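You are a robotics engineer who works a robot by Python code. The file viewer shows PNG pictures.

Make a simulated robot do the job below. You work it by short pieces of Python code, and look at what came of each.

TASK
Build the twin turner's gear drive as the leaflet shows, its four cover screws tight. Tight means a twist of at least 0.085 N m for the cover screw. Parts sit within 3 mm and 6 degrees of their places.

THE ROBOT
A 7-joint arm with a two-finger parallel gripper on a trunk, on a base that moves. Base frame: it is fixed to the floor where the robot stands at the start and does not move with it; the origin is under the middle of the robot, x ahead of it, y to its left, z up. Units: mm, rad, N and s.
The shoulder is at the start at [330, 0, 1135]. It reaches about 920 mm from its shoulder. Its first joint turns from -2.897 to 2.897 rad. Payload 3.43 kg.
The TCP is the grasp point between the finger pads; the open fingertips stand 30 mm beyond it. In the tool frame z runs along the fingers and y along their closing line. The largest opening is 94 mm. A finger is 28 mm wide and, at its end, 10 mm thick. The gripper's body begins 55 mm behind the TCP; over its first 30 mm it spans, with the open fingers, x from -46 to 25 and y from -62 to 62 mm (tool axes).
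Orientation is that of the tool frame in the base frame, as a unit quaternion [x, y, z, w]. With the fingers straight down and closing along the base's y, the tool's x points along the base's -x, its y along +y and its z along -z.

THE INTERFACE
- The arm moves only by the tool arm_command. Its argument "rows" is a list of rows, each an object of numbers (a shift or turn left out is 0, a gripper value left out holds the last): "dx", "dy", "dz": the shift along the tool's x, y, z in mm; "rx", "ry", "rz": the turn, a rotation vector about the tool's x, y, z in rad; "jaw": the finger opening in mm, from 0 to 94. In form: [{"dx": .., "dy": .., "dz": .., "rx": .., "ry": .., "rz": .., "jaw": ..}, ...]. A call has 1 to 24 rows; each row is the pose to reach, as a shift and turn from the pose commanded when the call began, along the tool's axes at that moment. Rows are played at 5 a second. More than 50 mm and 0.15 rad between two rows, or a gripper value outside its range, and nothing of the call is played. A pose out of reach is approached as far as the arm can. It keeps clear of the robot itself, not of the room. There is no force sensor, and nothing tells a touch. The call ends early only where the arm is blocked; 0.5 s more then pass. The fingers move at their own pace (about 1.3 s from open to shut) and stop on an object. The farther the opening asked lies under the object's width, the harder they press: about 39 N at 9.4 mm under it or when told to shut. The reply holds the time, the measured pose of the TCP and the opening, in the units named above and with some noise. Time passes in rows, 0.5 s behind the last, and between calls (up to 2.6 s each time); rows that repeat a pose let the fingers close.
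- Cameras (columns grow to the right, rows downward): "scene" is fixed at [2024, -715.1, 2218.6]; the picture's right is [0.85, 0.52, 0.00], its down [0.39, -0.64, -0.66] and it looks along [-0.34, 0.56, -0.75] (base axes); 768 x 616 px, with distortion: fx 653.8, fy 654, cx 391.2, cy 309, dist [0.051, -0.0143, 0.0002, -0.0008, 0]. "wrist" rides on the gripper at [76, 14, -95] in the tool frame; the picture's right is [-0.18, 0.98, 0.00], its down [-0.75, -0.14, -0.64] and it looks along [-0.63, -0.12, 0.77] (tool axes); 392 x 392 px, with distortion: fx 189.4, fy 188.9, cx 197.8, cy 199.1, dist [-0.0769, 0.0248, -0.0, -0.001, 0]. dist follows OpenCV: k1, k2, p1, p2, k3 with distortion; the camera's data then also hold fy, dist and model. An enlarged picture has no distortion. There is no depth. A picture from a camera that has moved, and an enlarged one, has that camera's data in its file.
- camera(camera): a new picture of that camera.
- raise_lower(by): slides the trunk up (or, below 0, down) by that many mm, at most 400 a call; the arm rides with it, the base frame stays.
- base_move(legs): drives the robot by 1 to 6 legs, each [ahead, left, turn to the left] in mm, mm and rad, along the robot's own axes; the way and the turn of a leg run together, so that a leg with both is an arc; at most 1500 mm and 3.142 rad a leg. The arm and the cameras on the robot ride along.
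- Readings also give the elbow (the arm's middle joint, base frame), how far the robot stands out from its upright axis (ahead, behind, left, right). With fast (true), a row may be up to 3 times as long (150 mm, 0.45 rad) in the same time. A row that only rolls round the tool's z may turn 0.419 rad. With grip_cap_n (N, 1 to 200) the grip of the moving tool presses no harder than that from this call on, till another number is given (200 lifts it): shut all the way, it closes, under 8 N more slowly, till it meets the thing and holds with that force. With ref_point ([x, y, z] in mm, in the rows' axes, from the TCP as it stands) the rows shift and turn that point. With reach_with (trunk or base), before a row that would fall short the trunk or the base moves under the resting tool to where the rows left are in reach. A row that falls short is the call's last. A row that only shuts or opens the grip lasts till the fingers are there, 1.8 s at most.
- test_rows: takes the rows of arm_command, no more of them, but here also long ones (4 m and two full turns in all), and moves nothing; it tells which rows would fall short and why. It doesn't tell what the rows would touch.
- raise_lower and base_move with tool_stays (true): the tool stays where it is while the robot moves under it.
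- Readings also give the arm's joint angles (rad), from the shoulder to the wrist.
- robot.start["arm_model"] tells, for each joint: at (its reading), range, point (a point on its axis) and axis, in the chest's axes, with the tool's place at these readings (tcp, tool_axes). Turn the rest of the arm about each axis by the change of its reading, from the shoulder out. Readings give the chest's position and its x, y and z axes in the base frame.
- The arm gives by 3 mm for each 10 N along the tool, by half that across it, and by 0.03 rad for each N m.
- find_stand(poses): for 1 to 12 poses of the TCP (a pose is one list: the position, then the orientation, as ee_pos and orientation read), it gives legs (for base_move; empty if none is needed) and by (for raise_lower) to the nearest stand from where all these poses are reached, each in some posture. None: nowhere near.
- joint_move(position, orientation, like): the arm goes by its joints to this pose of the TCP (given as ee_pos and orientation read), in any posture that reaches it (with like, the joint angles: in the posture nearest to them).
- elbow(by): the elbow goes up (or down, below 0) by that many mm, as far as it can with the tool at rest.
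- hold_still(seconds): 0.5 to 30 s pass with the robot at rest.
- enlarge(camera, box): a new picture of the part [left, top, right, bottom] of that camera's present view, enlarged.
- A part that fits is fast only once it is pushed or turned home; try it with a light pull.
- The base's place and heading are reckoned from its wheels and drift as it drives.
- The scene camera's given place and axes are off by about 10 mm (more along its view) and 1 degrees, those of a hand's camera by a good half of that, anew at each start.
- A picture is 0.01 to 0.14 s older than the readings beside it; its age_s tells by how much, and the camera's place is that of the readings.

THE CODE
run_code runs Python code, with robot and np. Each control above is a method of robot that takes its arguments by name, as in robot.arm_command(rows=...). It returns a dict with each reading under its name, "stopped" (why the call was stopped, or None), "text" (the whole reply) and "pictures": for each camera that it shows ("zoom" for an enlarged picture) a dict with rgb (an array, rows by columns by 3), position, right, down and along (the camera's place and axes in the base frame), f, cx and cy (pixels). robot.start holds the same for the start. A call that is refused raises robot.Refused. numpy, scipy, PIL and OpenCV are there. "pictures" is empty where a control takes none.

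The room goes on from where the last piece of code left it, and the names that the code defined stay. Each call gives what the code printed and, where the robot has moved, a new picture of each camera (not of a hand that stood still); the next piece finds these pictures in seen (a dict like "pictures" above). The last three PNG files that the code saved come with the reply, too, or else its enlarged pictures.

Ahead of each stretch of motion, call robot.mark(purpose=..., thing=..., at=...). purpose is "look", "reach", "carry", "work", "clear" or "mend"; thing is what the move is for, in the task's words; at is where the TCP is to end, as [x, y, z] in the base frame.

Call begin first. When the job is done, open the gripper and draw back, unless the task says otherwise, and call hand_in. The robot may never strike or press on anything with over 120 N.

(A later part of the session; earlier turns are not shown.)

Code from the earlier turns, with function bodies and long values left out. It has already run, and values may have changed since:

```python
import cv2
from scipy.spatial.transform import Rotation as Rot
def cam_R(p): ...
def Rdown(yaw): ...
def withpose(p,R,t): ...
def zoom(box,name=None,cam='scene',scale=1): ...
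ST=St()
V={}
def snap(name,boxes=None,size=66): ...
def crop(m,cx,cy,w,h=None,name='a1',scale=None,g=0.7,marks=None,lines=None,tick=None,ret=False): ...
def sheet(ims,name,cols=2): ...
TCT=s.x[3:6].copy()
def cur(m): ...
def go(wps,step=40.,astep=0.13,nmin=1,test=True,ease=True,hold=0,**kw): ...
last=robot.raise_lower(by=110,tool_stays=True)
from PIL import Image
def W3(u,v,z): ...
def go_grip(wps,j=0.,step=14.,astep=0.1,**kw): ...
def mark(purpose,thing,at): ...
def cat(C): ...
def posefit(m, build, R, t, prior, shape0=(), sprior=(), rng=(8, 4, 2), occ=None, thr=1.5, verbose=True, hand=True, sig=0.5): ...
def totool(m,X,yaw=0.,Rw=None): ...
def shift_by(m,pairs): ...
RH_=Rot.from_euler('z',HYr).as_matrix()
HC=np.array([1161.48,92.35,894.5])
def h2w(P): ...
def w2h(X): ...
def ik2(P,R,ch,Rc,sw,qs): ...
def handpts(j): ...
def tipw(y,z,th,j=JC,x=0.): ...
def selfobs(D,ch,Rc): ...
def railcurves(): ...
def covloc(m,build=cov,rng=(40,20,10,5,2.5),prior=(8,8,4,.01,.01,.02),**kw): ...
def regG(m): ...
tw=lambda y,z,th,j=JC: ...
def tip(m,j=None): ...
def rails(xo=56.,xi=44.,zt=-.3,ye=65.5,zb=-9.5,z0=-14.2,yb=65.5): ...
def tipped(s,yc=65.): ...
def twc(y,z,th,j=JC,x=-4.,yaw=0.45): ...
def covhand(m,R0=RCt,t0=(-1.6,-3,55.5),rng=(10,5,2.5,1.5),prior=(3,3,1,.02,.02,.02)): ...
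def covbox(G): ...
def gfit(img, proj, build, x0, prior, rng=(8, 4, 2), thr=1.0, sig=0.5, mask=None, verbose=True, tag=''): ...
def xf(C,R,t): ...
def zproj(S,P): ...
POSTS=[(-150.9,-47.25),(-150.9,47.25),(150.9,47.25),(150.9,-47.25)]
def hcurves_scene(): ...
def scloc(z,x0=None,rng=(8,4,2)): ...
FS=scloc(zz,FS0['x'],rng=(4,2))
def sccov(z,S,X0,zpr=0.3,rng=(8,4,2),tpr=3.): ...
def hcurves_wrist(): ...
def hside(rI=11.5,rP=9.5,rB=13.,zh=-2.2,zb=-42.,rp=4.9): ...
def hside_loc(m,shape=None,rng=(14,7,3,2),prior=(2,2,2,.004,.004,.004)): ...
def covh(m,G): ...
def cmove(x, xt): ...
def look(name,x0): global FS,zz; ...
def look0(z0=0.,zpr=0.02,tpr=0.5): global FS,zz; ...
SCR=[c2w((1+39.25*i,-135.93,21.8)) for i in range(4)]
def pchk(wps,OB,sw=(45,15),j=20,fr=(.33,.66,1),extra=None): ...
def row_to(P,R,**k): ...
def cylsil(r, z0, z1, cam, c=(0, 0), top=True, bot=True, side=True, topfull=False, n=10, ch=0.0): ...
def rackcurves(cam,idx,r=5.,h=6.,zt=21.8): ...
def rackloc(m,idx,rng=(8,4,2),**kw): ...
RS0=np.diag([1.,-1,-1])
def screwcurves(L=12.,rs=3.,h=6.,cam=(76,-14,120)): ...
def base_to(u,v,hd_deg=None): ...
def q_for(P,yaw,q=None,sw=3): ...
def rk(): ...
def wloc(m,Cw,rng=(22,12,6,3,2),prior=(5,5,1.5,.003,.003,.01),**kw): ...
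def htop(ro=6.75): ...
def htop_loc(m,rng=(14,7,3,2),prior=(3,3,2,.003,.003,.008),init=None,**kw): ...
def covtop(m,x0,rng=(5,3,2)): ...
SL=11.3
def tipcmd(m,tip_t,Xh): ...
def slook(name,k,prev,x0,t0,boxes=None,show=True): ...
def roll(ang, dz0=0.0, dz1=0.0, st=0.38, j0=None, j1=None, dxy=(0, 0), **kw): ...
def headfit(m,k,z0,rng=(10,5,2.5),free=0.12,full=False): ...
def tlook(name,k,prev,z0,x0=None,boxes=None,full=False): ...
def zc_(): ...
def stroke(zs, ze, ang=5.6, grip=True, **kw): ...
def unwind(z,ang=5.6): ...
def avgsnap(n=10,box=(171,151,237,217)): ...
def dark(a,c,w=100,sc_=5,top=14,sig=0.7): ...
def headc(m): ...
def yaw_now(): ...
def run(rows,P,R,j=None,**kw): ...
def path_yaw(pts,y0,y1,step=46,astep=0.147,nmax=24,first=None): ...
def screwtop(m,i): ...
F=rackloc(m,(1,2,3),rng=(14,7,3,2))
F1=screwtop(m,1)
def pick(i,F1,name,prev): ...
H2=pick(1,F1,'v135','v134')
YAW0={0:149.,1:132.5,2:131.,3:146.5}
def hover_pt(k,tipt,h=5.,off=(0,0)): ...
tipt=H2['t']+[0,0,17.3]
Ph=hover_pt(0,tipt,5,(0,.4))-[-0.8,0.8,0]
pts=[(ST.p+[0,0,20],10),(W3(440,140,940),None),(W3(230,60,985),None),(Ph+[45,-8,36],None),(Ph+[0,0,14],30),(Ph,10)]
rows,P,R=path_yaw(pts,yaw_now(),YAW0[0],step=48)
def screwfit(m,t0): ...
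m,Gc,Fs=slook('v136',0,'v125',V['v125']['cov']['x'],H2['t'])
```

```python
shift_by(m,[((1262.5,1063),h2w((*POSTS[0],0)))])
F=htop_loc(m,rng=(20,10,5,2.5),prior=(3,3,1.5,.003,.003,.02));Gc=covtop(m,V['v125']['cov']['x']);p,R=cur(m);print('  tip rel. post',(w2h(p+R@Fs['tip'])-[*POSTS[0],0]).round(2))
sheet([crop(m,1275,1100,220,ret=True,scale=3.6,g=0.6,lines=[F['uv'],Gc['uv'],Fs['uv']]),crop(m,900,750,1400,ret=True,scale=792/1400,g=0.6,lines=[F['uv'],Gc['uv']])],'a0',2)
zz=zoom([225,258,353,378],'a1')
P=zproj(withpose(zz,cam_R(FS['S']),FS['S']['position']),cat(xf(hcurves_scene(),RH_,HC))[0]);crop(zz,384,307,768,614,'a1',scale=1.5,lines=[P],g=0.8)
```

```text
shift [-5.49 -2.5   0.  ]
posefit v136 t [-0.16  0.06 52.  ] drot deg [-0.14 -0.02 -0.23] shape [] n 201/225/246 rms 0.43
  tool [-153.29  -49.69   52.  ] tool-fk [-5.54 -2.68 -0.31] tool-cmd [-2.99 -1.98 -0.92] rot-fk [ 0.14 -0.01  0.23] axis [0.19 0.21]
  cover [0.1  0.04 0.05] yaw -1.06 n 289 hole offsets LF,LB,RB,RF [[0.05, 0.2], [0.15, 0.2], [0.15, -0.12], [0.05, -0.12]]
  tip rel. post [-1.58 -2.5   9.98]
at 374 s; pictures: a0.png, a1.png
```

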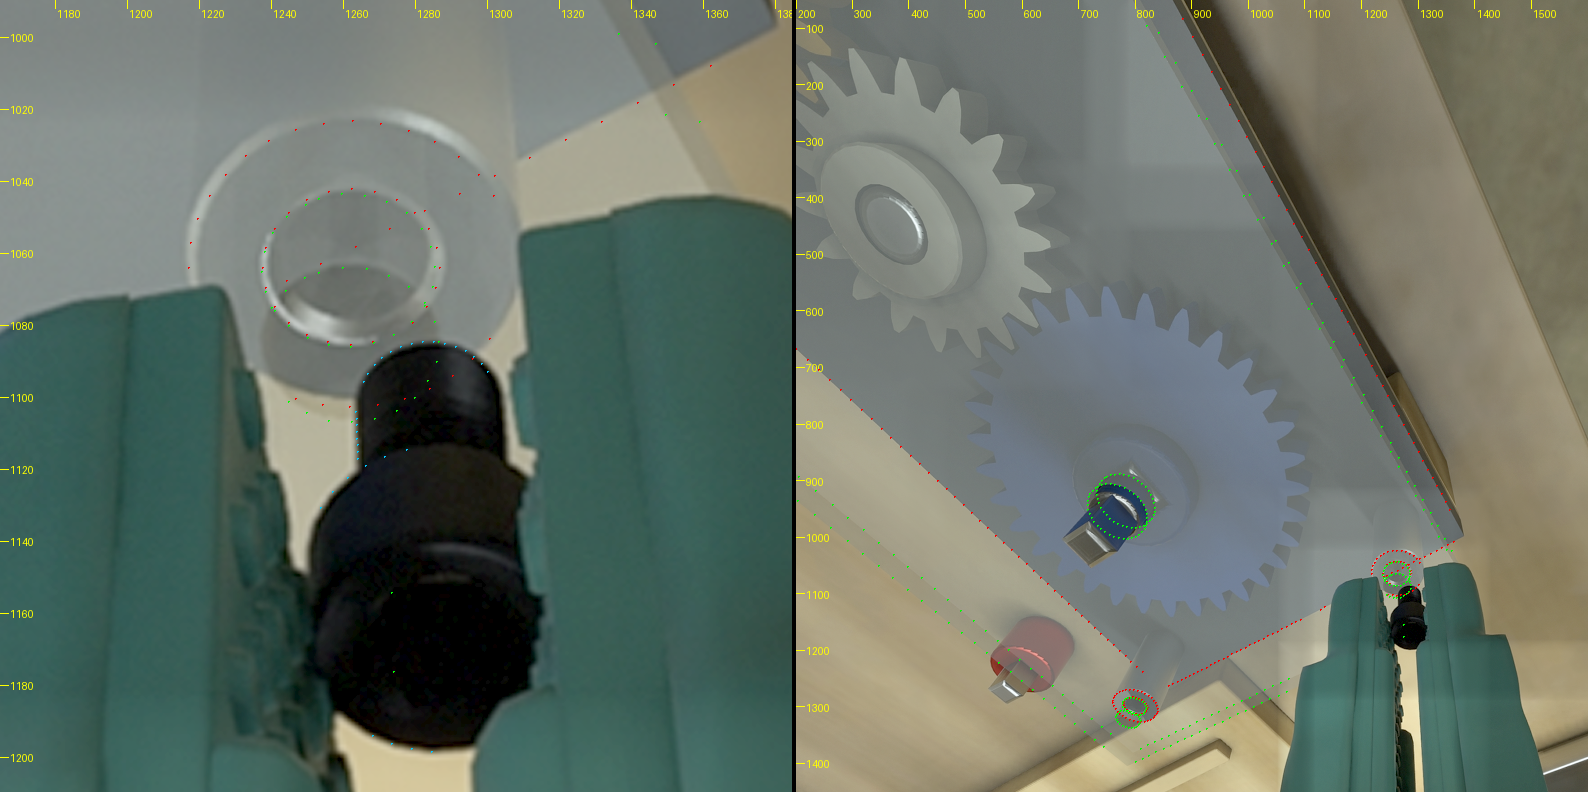

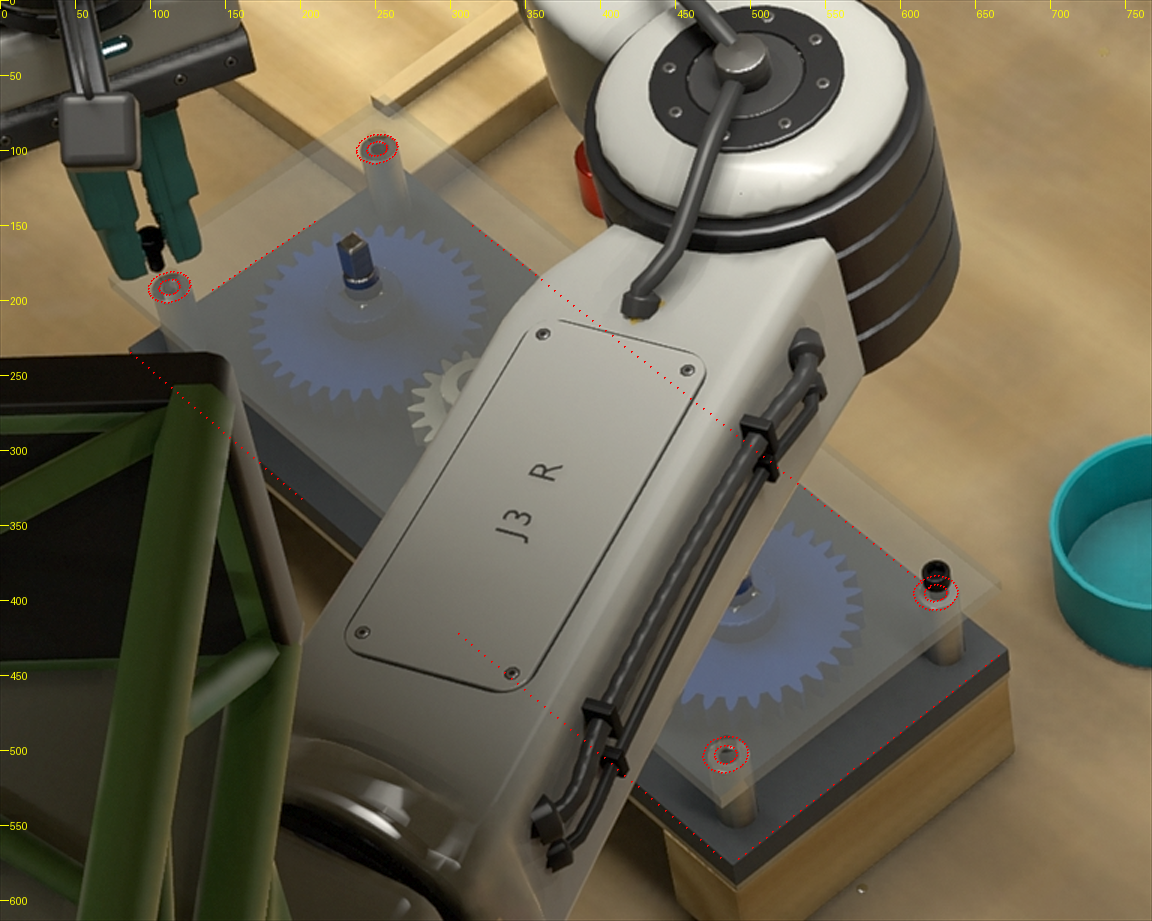

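```python
hole=np.array(POSTS[0])+Gc['offs'][0]*0.6
go([(tipcmd(m,Fs['tip'],(*hole,7.6)),None)],1.6)
m,Gc,Fs=slook('v137',0,'v136',Gc['x'],H2['t'])
```

```text
t=375.2 stopped=None fk=[1008.91   81.26  944.73] ee=[1019.4, 101.0, 943.7] fk-cmd=[ 2.59  1.3  -0.3 ] rot(mrad,tool)=[0.74 3.25 6.21] grip=8.9 q=[0.539, 1.628, -1.621, 1.33, -1.503, 1.539, -2.794] trunk=[-334.0, 276.0]
posefit v137 t [-0.18  0.74 50.44] drot deg [-0.02  0.03  0.11] shape [] n 194/206/235 rms 0.40
  tool [-151.51  -45.95   50.44] tool-fk [-5.2  -2.21  0.21] tool-cmd [-2.61 -0.92 -0.09] rot-fk [ 0.15 -0.04  0.12] axis [0.2  0.13]
  cover [0.06 0.07 0.05] yaw -1.16 n 283 hole offsets LF,LB,RB,RF [[0.01, 0.24], [0.12, 0.24], [0.12, -0.11], [0.01, -0.11]]
posefit v137 t [ 0.88  0.17 24.62] drot deg [0.61 0.63 0.  ] shape [] n 33/34/35 rms 0.42
  screw tip in tool [ 0.69 -0.01 42.01]
  tip rel. post [0.19 1.18 8.43]
at 375 s; pictures: scene, wrist, a0.png
```

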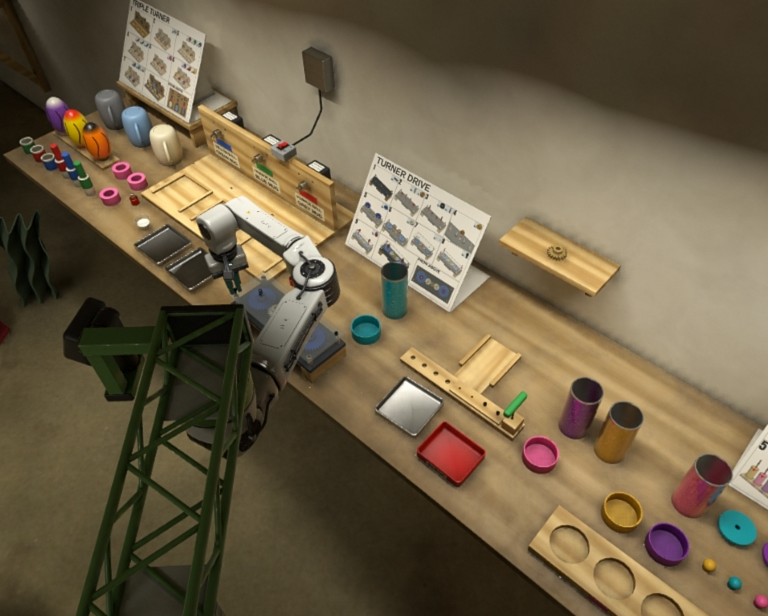

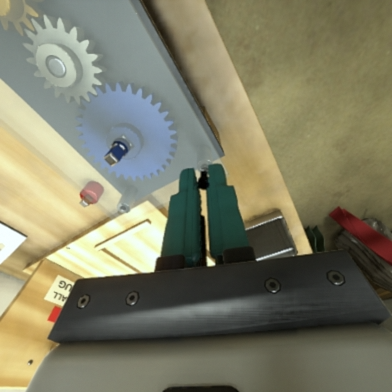

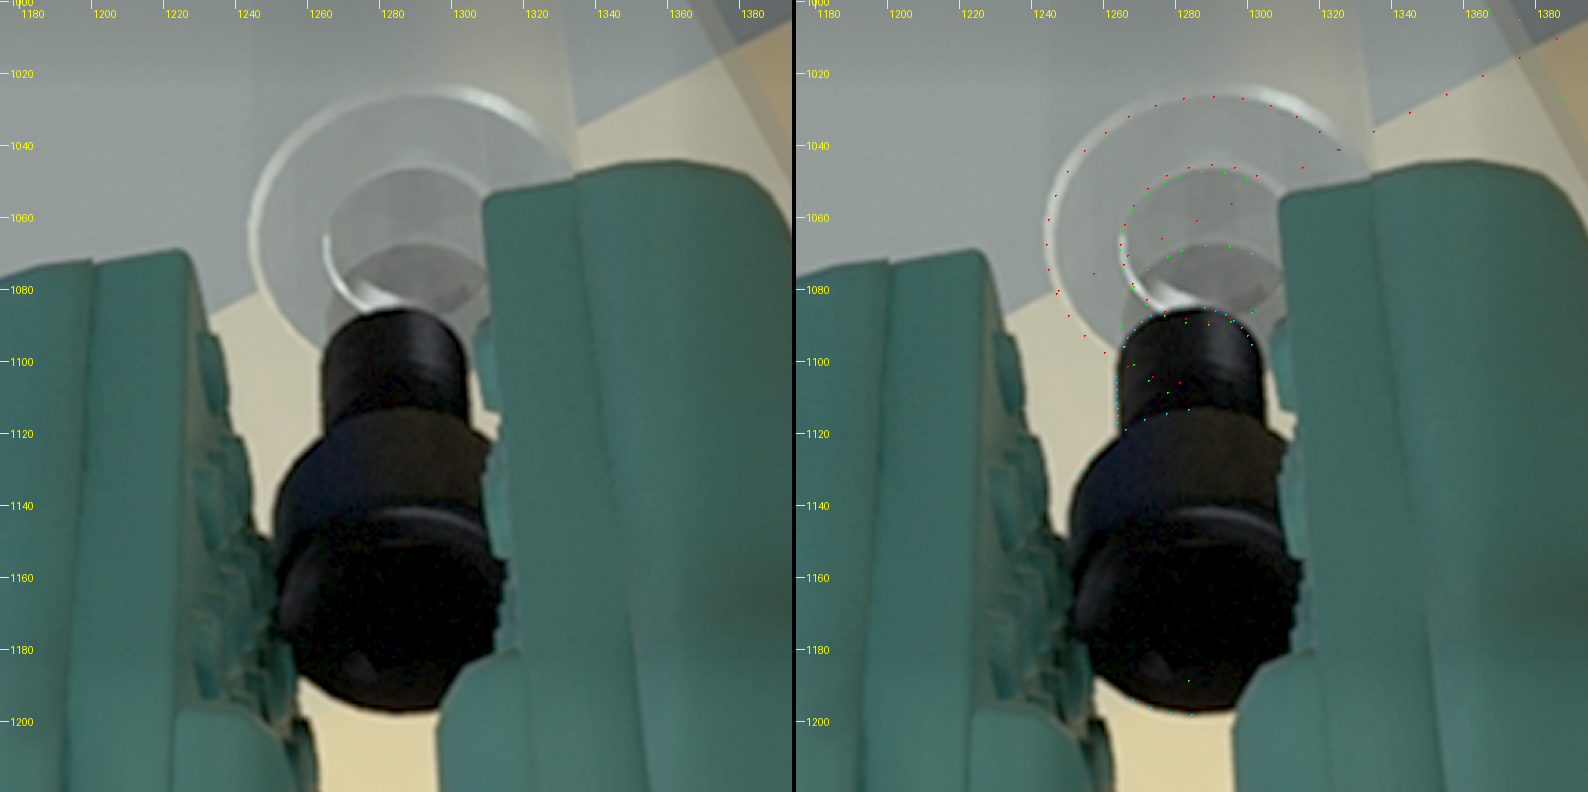

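```python
go([(tipcmd(m,Fs['tip'],(POSTS[0][0],POSTS[0][1]+.05,7.0)),None,None,1.5),(tipcmd(m,Fs['tip'],(POSTS[0][0],POSTS[0][1]+.05,-1.0)),None,None,2.3)],2.3)
m=tlook('v138',0,'v137',16.7,Gc['x'])
```

```text
t=376.6 stopped=None fk=[1008.09   80.31  936.74] ee=[1017.8, 99.6, 936.2] fk-cmd=[2.19 1.42 1.14] rot(mrad,tool)=[1.6  4.13 4.36] grip=8.9 q=[0.536, 1.618, -1.63, 1.33, -1.511, 1.529, -2.793] trunk=[-334.0, 276.0]
posefit v138 t [-0.37  0.07 41.28] drot deg [-0.04  0.03  0.05] shape [] n 180/193/213 rms 0.33
  tool [-151.96  -47.26   41.28] tool-fk [-5.08 -2.45 -0.96] tool-cmd [-2.89 -1.04  0.18] rot-fk [ 0.18 -0.09  0.08] axis [0.3  0.21]
  head top rel. post [-0.11 -0.15 16.26] in tool [ 0.85 -0.05 25.03] n 8
  cover [ 0.06 -0.06  0.04] yaw -1.55 n 255 hole offsets LF,LB,RB,RF [[-0.01, 0.18], [0.13, 0.18], [0.13, -0.29], [-0.01, -0.29]]
at 377 s; pictures: scene, wrist, a0.png
```

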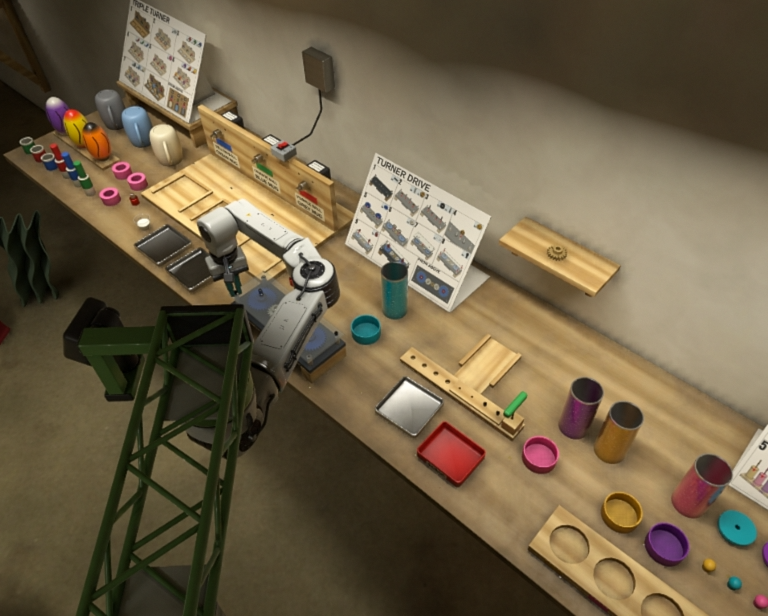

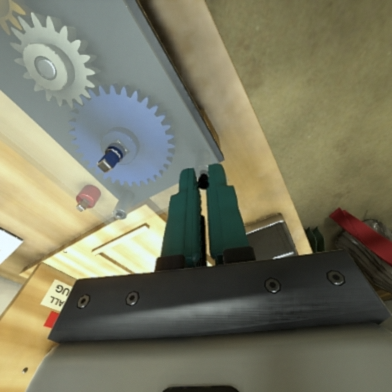

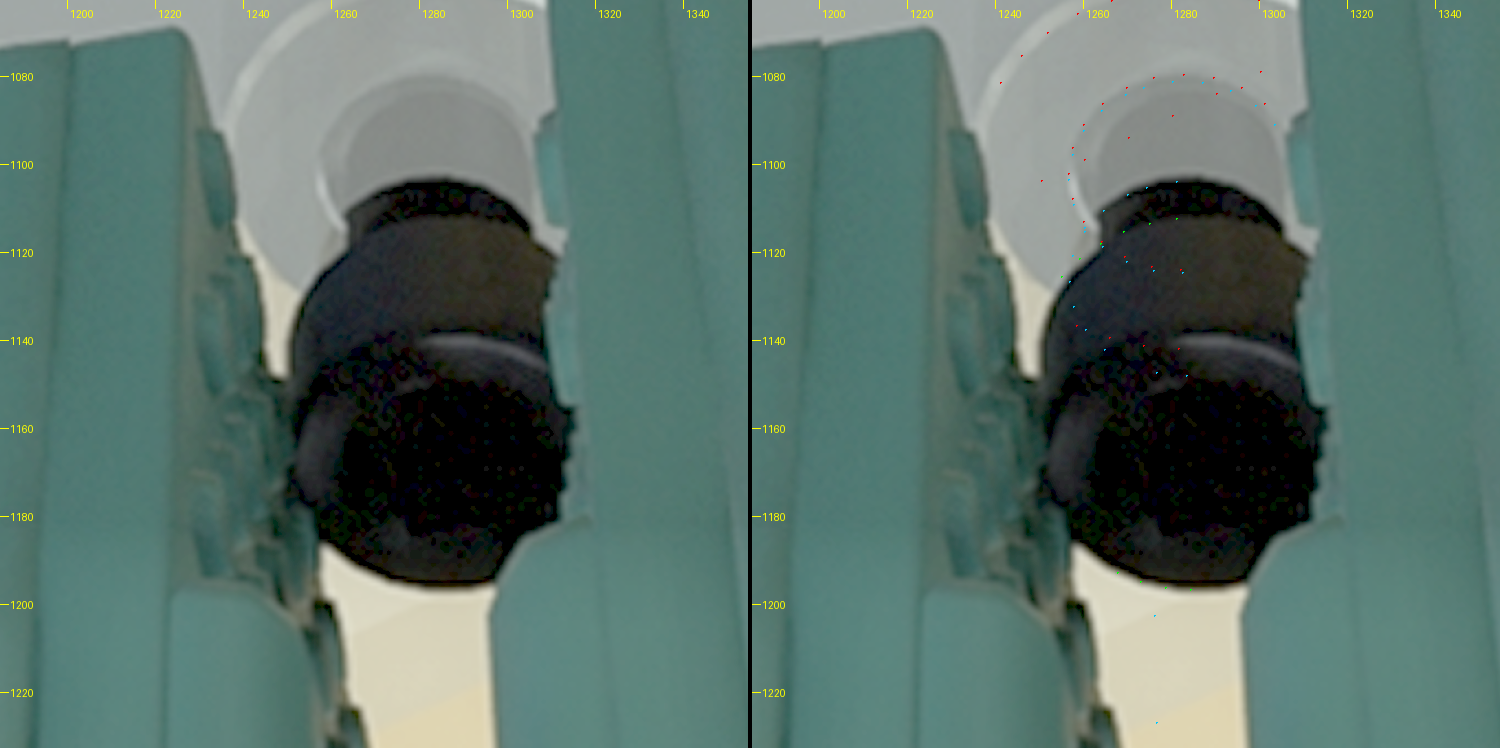

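```python
mark('work','cover screw',h2w((*POSTS[0],37.5)))
def unwind(z,ang=5.6,dxy=(0,0)):
    d=ST.R.T@RH_@np.r_[dxy,0];rows=[dict(jaw=18.)];n=int(np.ceil(ang/0.41-1e-6));w=np.ones(n+1);w[0]=w[-1]=.5;s=np.cumsum(w)/w.sum();dz=zc_()-z
    rows+=[dict(dx=float(d[0]*f),dy=float(d[1]*f),dz=float(dz*f),rz=float(-ang*f)) for f in s]
    return run(rows,ST.p+ST.R@[d[0],d[1],dz],ST.R@Rot.from_euler('z',-ang).as_matrix(),18.)
def centre_err(m,k): return np.array(POSTS[k])-w2h(cur(m)[0])[:2]
stroke(40.2,39.4,grip=False)
m=tlook('v139',0,'v138',15.6);e=centre_err(m,0);print('centre err',e)
assert m['head']['h'][2]<16.2
unwind(40.2,dxy=np.clip(e,-1,1)*0.8);stroke(40.2,39.4)
m=tlook('v140',0,'v139',14.7);print('centre err',centre_err(m,0))
```

```text
t=380.3 stopped=None fk=[1007.73   79.48  934.61] ee=[1017.7, 100.1, 934.3] fk-cmd=[1.83 0.58 0.71] rot(mrad,tool)=[-3.35  2.25  2.09] grip=8.9 q=[0.529, 1.684, -1.749, 1.333, -1.415, 1.429, 2.796] trunk=[-334.0, 276.0]
posefit v139 t [-0.57  0.13 40.79] drot deg [-0.04 -0.04 -0.12] shape [] n 167/192/215 rms 0.37
  tool [-151.78  -47.9    40.8 ] tool-fk [-4.68 -2.29  0.68] tool-cmd [-2.85 -1.7   1.4 ] rot-fk [ 0.24 -0.05  0.2 ] axis [0.19 0.11]
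  head top rel. post [ 0.02 -0.21 15.93] in tool [ 0.9  -0.09 24.87] n 8
centre err [0.88 0.65]
 t=384.4 stopped=None fk=[1008.19   79.97  933.41] ee=[1018.1, 99.5, 934.0] fk-cmd=[ 1.5   0.71 -1.29] rot(mrad,tool)=[ 0.19  3.37 -2.17] grip=17.6 q=[0.538, 1.609, -1.646, 1.332, -1.515, 1.51, -2.8] trunk=[-341.0, 269.0]
 t=388.7 stopped=None fk=[1007.86   80.52  932.68] ee=[1018.3, 99.7, 932.4] fk-cmd=[ 1.16  1.26 -1.22] rot(mrad,tool)=[-8.09 -0.21  2.2 ] grip=8.7 q=[0.531, 1.663, -1.744, 1.33, -1.431, 1.428, 2.794] trunk=[-341.0, 269.0]
posefit v140 t [-0.13 -1.06 38.36] drot deg [ 0.04 -0.02 -0.02] shape [] n 168/190/209 rms 0.42
  tool [-151.47  -47.65   38.36] tool-fk [-4.46 -3.14  0.18] tool-cmd [-3.3  -1.88 -1.04] rot-fk [ 0.2  -0.03  0.22] axis [ 0.13 -0.24]
  head top rel. post [ 0.    0.01 14.84] in tool [ 0.66 -0.29 23.52] n 3
centre err [0.57 0.4 ]
at 389 s; pictures: scene, wrist, a0.png
```

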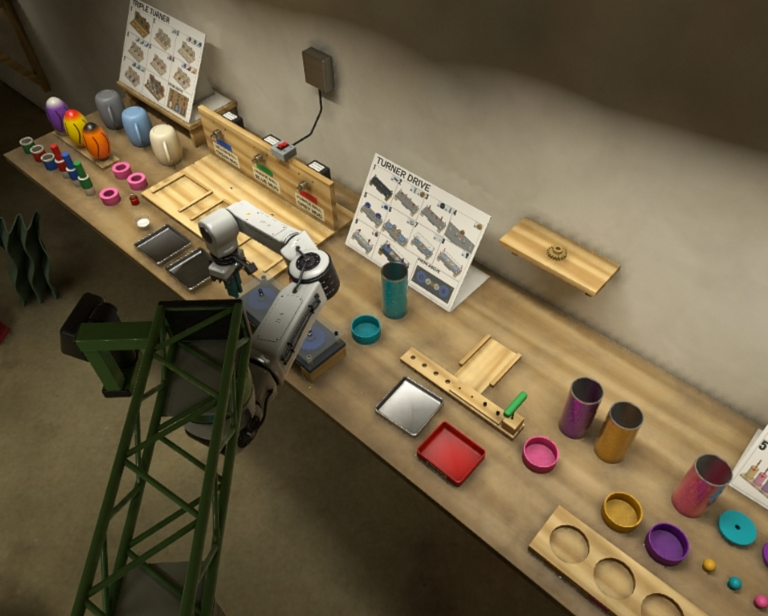

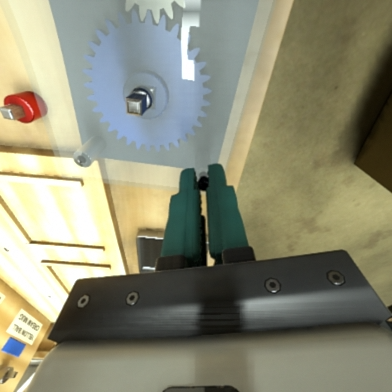

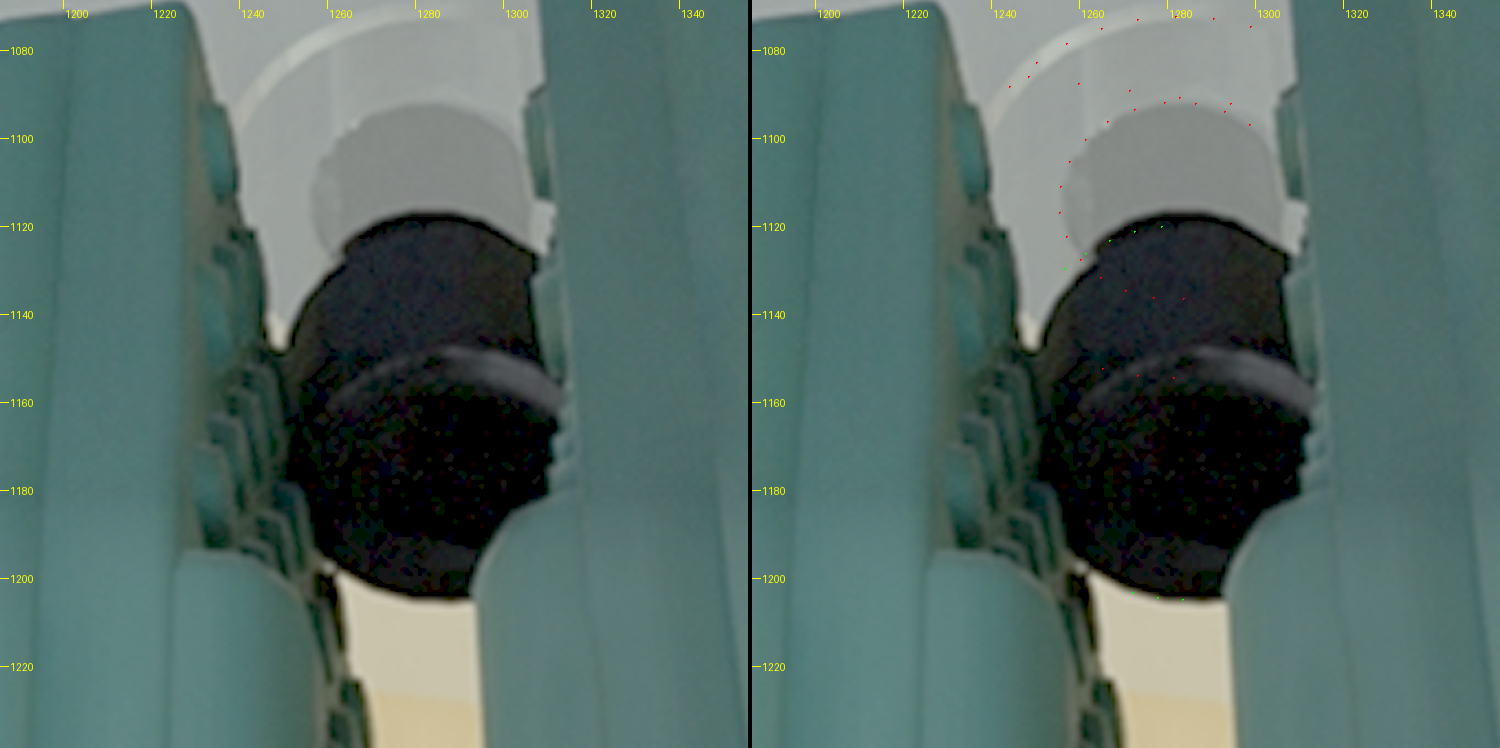

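```python
def finish_screw(k,n0,prev,zs=((39.6,38.9),(38.9,38.3),(38.4,38.1))):
    for i,(a,b) in enumerate(zs):
        unwind(a);stroke(a,b)
    ma=tlook(f'v{n0}',k,prev,12.4);Aa=avgsnap(8)
    unwind(zs[-1][1]+.1);stroke(zs[-1][1]+.1,zs[-1][1],5.08)
    mb=tlook(f'v{n0+1}',k,prev,12.);Ab=avgsnap(8)
    stroke(zs[-1][1],zs[-1][1],0.52,grip=False)
    mc=tlook(f'v{n0+2}',k,prev,12.);Ac=avgsnap(8)
    for m_,A in ((ma,Aa),(mb,Ab),(mc,Ac)): m_['avg']=A
    sheet([dark(m_['avg'],headc(m_),top=10) for m_ in (ma,mb,mc)],'a1',3);return mc
m=finish_screw(0,141,'v139')
```

```text
t=392.6 stopped=None fk=[1007.19   81.17  932.08] ee=[1019.4, 101.4, 933.1] fk-cmd=[ 0.5   1.92 -2.02] rot(mrad,tool)=[-1.89 -3.38  3.67] grip=18.5 q=[0.539, 1.6, -1.655, 1.333, -1.522, 1.492, -2.794] trunk=[-347.0, 263.0]
 t=397.6 stopped=None fk=[1004.88   80.78  931.68] ee=[1018.6, 100.3, 931.6] fk-cmd=[-1.81  1.52 -1.72] rot(mrad,tool)=[-0.2  -0.94  0.51] grip=8.6 q=[0.531, 1.676, -1.747, 1.337, -1.426, 1.424, 2.798] trunk=[-347.0, 263.0]
 t=401.8 stopped=None fk=[1004.83   81.51  933.98] ee=[1018.9, 102.5, 934.0] fk-cmd=[-1.87  2.26  0.58] rot(mrad,tool)=[-1.15 -1.89  1.57] grip=17.5 q=[0.539, 1.607, -1.644, 1.333, -1.518, 1.506, -2.796] trunk=[-342.0, 268.0]
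 t=406.0 stopped=None fk=[1006.58   80.11  934.1 ] ee=[1017.0, 98.9, 932.9] fk-cmd=[-0.12  0.86  1.3 ] rot(mrad,tool)=[-0.41  2.01  2.83] grip=8.5 q=[0.529, 1.663, -1.742, 1.333, -1.44, 1.429, 2.801] trunk=[-342.0, 268.0]
 t=410.8 stopped=None fk=[1007.41   80.8   932.93] ee=[1018.6, 99.6, 932.4] fk-cmd=[0.72 1.54 0.03] rot(mrad,tool)=[-0.02 -3.88  2.56] grip=17.8 q=[0.541, 1.6, -1.656, 1.337, -1.524, 1.491, -2.793] trunk=[-349.0, 261.0]
 t=415.1 stopped=None fk=[1006.13   79.12  932.15] ee=[1017.7, 100.7, 930.4] fk-cmd=[-0.57 -0.13 -0.45] rot(mrad,tool)=[-4.69 -2.43  5.3 ] grip=8.1 q=[0.531, 1.662, -1.74, 1.333, -1.436, 1.428, 2.801] trunk=[-349.0, 261.0]
posefit v141 t [ 0.07  0.62 36.95] drot deg [-0.01  0.07  0.03] shape [] n 102/115/206 rms 0.38
  tool [-153.57  -48.     36.95] tool-fk [-4.86 -1.65 -0.7 ] tool-cmd [-5.42 -1.79 -1.15] rot-fk [ 0.23 -0.13  0.17] axis [ 0.04 -0.05]
  head top rel. post [ 0.01 -0.04 10.71] in tool [ 2.75  0.23 26.24] n 6
 t=418.9 stopped=None fk=[1006.58   79.55  931.83] ee=[1018.4, 99.7, 932.2] fk-cmd=[-0.12  0.29 -0.87] rot(mrad,tool)=[-3.51 -0.61  1.75] grip=17.9 q=[0.539, 1.6, -1.653, 1.333, -1.52, 1.496, -2.796] trunk=[-349.0, 261.0]
 t=422.9 stopped=None fk=[1007.39   80.3   933.35] ee=[1018.8, 99.2, 932.7] fk-cmd=[0.69 1.04 0.75] rot(mrad,tool)=[ 0.85 -1.45 -4.41] grip=7.5 q=[0.536, 1.642, -1.719, 1.337, -1.466, 1.442, 2.276] trunk=[-349.0, 261.0]
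posefit v142 t [ 0.2  -0.32 39.2 ] drot deg [ 0.03 -0.23  0.12] shape [] n 84/100/205 rms 0.37
  tool [-151.95  -47.65   39.2 ] tool-fk [-4.45 -2.83  0.34] tool-cmd [-3.76 -1.78  1.1 ] rot-fk [0.26 0.18 0.08] axis [-0.32  0.18]
  head top rel. post [-0.01  0.03 10.22] in tool [ 1.02  0.71 28.98] n 7
 t=424.1 stopped=None fk=[1006.9    80.38  933.46] ee=[1019.1, 98.8, 932.1] fk-cmd=[0.21 1.13 0.86] rot(mrad,tool)=[-1.97  1.36 -0.54] grip=8.6 q=[0.531, 1.655, -1.738, 1.332, -1.447, 1.431, 2.796] trunk=[-349.0, 261.0]
posefit v143 t [-0.37 -0.24 41.46] drot deg [-0.11 -0.02 -0.  ] shape [] n 75/92/214 rms 0.47
  tool [-152.41  -47.48   41.46] tool-fk [-4.39 -2.65  2.5 ] tool-cmd [-4.18 -1.52  3.36] rot-fk [ 0.35 -0.05  0.2 ] axis [0.09 0.27]
  head top rel. post [-0.01  0.06  7.23] in tool [ 1.4   0.39 34.24] n 9
at 424 s; pictures: scene, wrist, a0.png, a1.png
```

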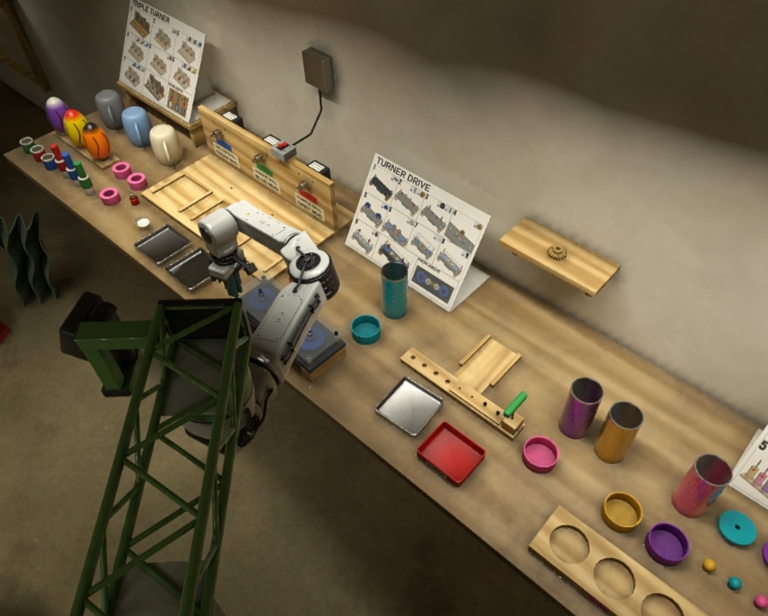

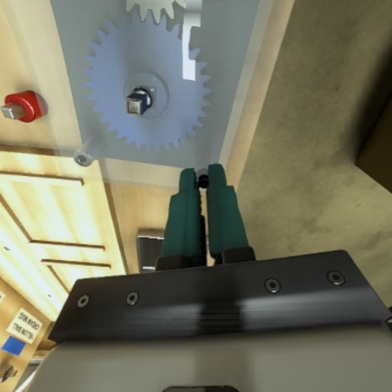

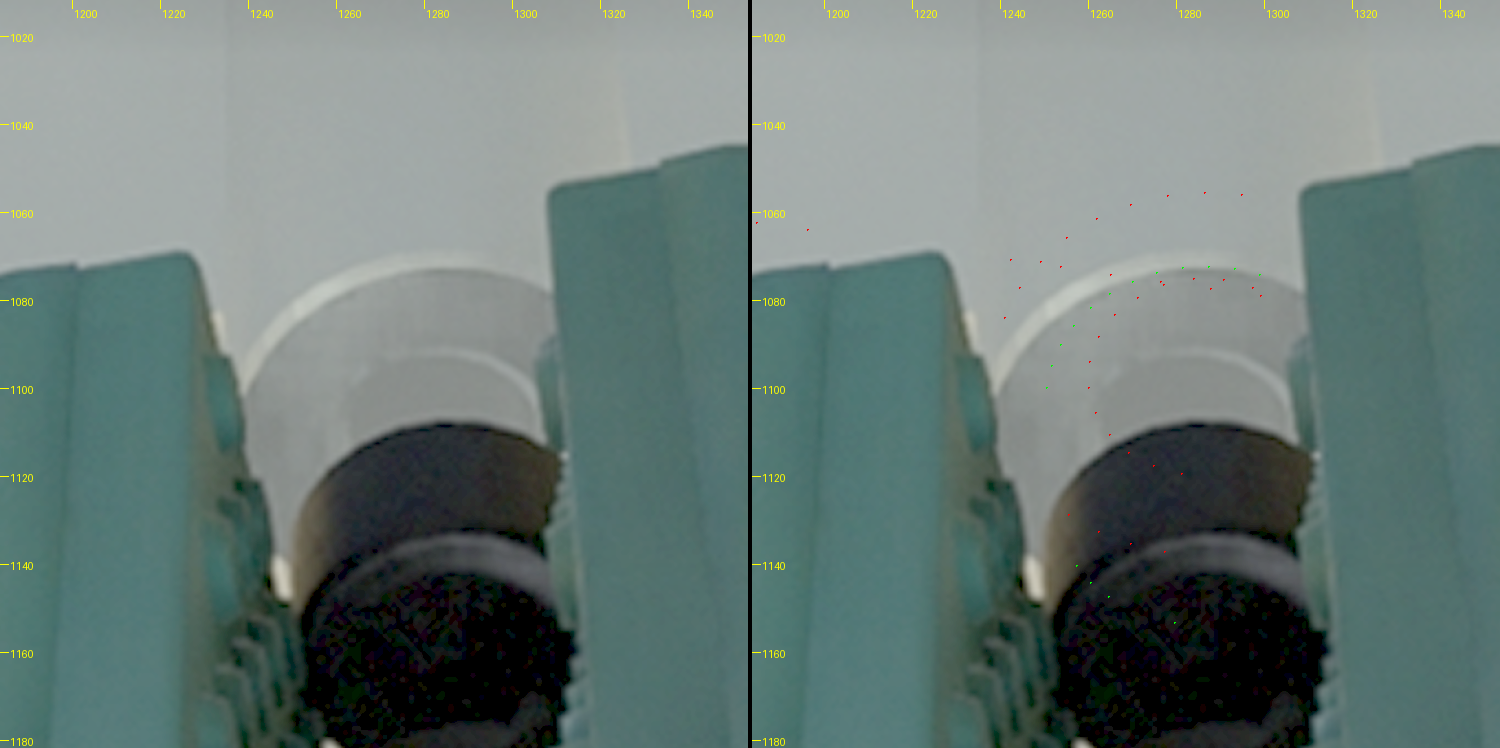

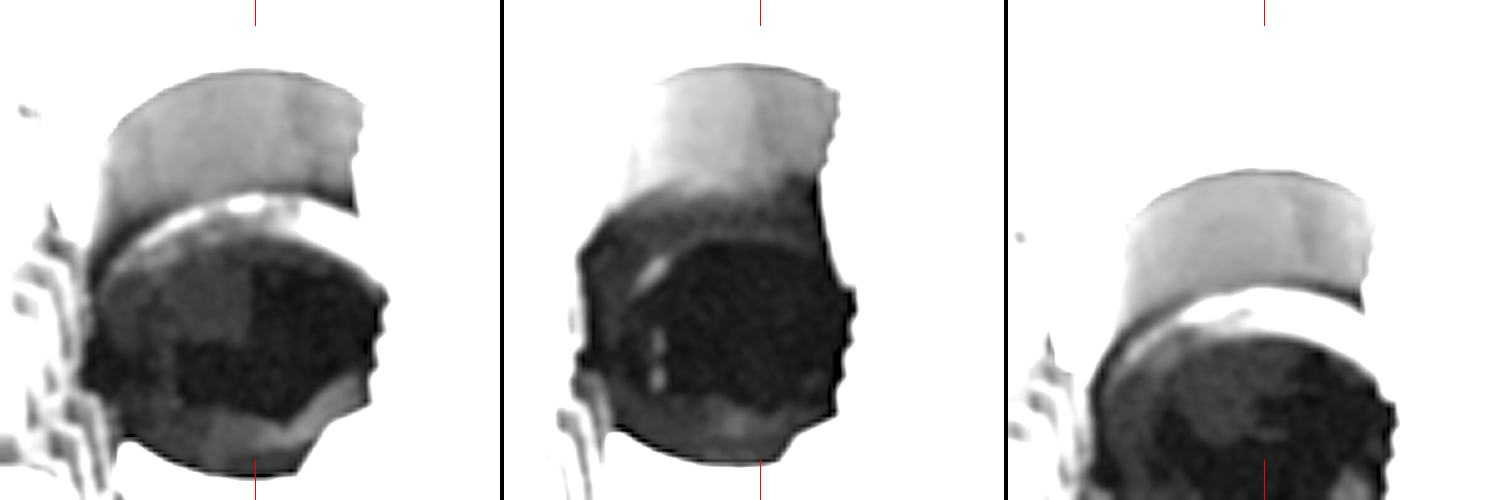

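```python
import inspect
print([k for k in V.keys()][-8:])
print(ST.p, yaw_now(), ST.jaw)
```

```text
['v136', 'v137', 'v138', 'v139', 'v140', 'v141', 'v142', 'v143']
[1006.69   79.26  932.6 ] -171.856365273261 0.0
at 424 s; pictures: none, as the robot has not moved
```

```python
for k in ['v141','v142','v143']:
    m=V[k];print(k,headc(m).round(1),m['head']['t'].round(2), m.keys())
sheet([dark(V[k]['avg'],(1287,1160),w=160,sc_=4,top=14) for k in ['v141','v142','v143']],'a1',3)
print([k for k in V if 'avg' in V[k]])
```

```text
v141 [1285.5 1150.6] [ 2.75  0.23 26.24] dict_keys(['rgb', 'f', 'cx', 'cy', 'position', 'right', 'down', 'along', 'fk', 'cmd', 'stand', 'grip', 'ee', 'q', 'name', 'tool', 'head', 'avg'])
v142 [1290.7 1149. ] [ 1.02  0.71 28.98] dict_keys(['rgb', 'f', 'cx', 'cy', 'position', 'right', 'down', 'along', 'fk', 'cmd', 'stand', 'grip', 'ee', 'q', 'name', 'tool', 'head', 'avg'])
v143 [1286.8 1125.3] [ 1.4   0.39 34.24] dict_keys(['rgb', 'f', 'cx', 'cy', 'position', 'right', 'down', 'along', 'fk', 'cmd', 'stand', 'grip', 'ee', 'q', 'name', 'tool', 'head', 'avg'])
['v141', 'v142', 'v143']
at 424 s; pictures: a1.png
```

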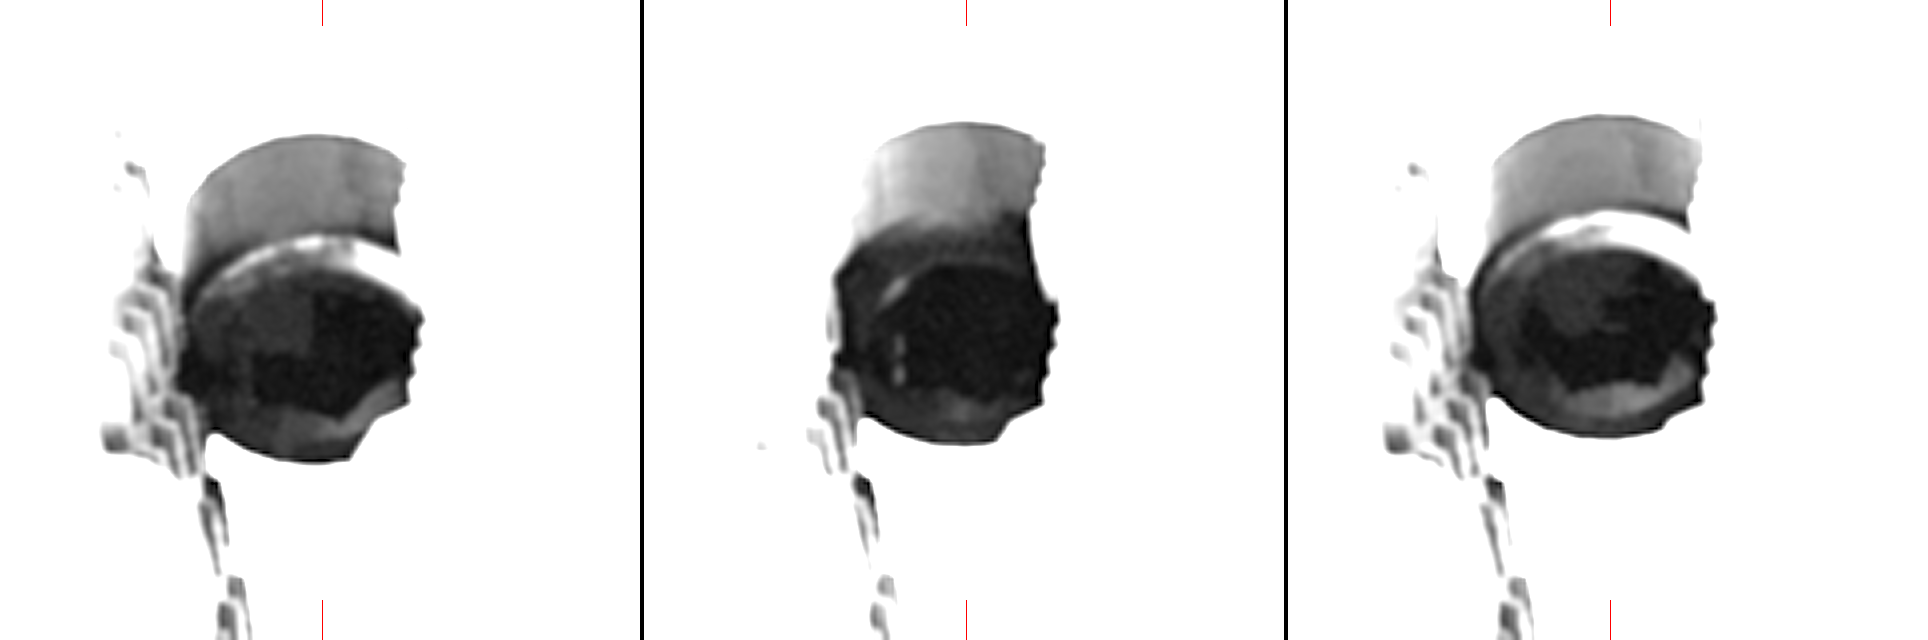

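```python
def dk(a,c,lo,hi,w=90,sc_=7,sig=0.8):
    x0,y0=int(c[0]-w/2),int(c[1]-w/2);b=a[y0:y0+w,x0:x0+w].astype(np.float32).mean(-1);b=cv2.GaussianBlur(b,(0,0),sig)
    b=cv2.resize(b,None,fx=sc_,fy=sc_,interpolation=cv2.INTER_CUBIC);return Image.fromarray((255*np.clip((b-lo)/(hi-lo),0,1)**0.7).astype(np.uint8)).convert('RGB')
print(V['v142']['avg'][1150:1175:3,1270:1305:3].mean(-1).round(2))
sheet([dk(V[k]['avg'],c,0.1,2.2) for k,c in [('v141',(1283,1163)),('v142',(1285,1160)),('v143',(1283,1157))]],'a1',3)
print([V[k]['grip'] for k in ['v139','v140','v141','v142','v143']])
```

```text
[[5.03 0.9  0.12 0.18 0.2  0.14 0.32 0.14 0.26 0.21 0.26 0.19]
 [2.92 0.4  0.25 0.09 0.17 0.37 0.15 0.3  0.43 0.22 0.11 0.12]
 [0.13 0.37 0.35 0.06 0.15 0.39 0.47 0.28 0.37 0.35 0.33 0.13]
 [0.41 0.26 0.42 0.23 0.52 0.04 0.3  0.09 0.2  0.37 0.24 0.29]
 [0.44 0.22 0.26 0.3  0.3  0.14 0.11 0.41 0.41 0.43 0.31 0.18]
 [2.18 0.23 0.26 0.21 0.13 0.1  0.25 0.34 0.27 0.35 0.16 0.09]
 [1.62 0.19 0.15 0.22 0.17 0.24 0.66 0.41 0.05 0.14 0.29 0.31]
 [1.47 0.33 0.31 0.39 0.19 0.27 0.27 0.53 0.23 0.21 0.13 0.15]
 [3.57 0.24 0.14 0.4  0.18 0.19 0.36 0.21 0.38 0.21 0.9  0.33]]
[8.9, 8.7, 8.1, 7.5, 8.6]
at 424 s; pictures: a1.png
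```

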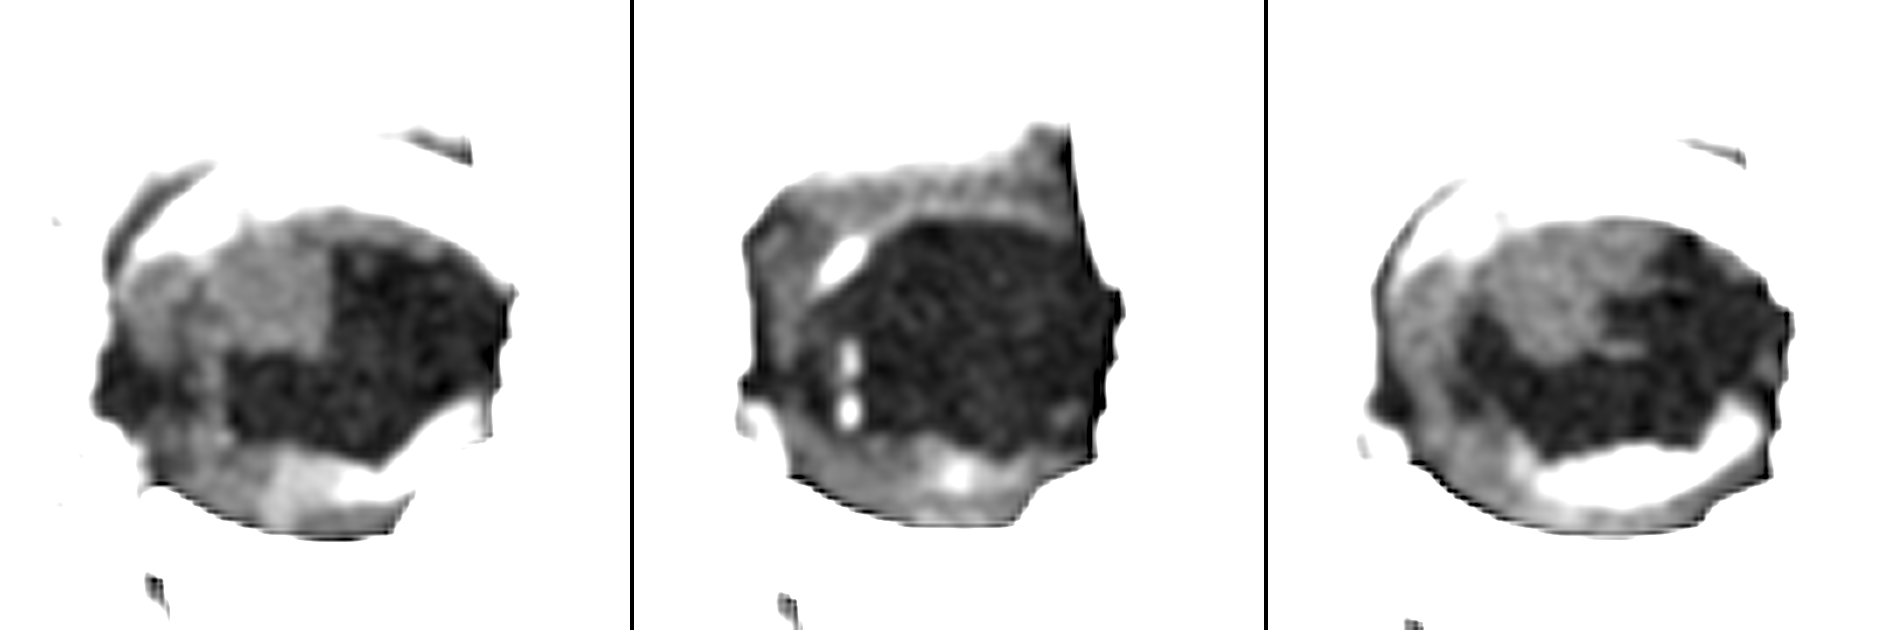

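```python
r=robot.camera(camera='scene');Image.fromarray(r['pictures']['scene']['rgb']).resize((1536,1232),Image.LANCZOS).save('a0.png')
import os;print([f for f in os.listdir('.') if f.endswith('.png')][:200]);print(list(V.keys()))
```

```text
['l1.png', 'a1.png', 'w2.png', 'a3.png', 'a2.png', 'leaf.png', 'l2.png', 'l3.png', 's.png', 'w.png', 's1.png', 'a0.png', 'house.png', 'rack.png', 'w1.png']
['v0', 'v1', 'v2', 'v2b', 'v3', 'v4', 'v5', 'v6', 'v7', 'v8', 'v9', 'v10', 'v11', 'v12', 'v13', 'v14', 'v15', 'v16', 'v17', 'v18', 'v19', 'v20', 'v21', 'v22', 'v23', 'v24', 'v25', 'v26', 'v27', 'v28', 'v29', 'v30', 'v31', 'v32', 'v33', 'v34', 'v35', 'v36', 'v37', 'v38', 'v39', 'v40', 'v41', 'v42', 'v43', 'v44', 'v45', 'v46', 'v47', 'v48', 'v49', 'v50', 'v51', 'v52', 'v53', 'v54', 'v55', 'v56', 'v57', 'tmp', 'v58', 'v59', 'v60', 'v61', 'v62', 'v63', 'v64', 'v65', 'v66', 'v67', 'v68', 'v69', 'v70', 'v71', 'v72', 'v73', 'v74', 'v75', 'v76', 'v77', 'v78', 'v79', 'v80', 'v81', 'v82', 'v83', 'v84', 'v85', 'v86', 'v87', 'v88', 'v89', 'v90', 'v91', 'v92', 'v93', 'v94', 'v95', 'v96', 'v97', 'v98', 'v99', 'v100', 'v101', 'v102', 'v103', 'v104', 'v105', 'v106', 'v107', 'v108', 'v109', 'v110', 'v111', 'v112', 'v113', 'v114', 'v115', 'v116', 'v117', 'v118', 'v119', 'v120', 'v121', 'v122', 'v123', 'v124', 'v125', 'v126', 'v127', 'v128', 'v129', 'v130', 'v131', 'v132', 'v133', 'v134', 'v135', 'v136', 'v137', 'v138', 'v139', 'v140', 'v141', 'v142', 'v143']
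at 424 s; pictures: a0.png
```

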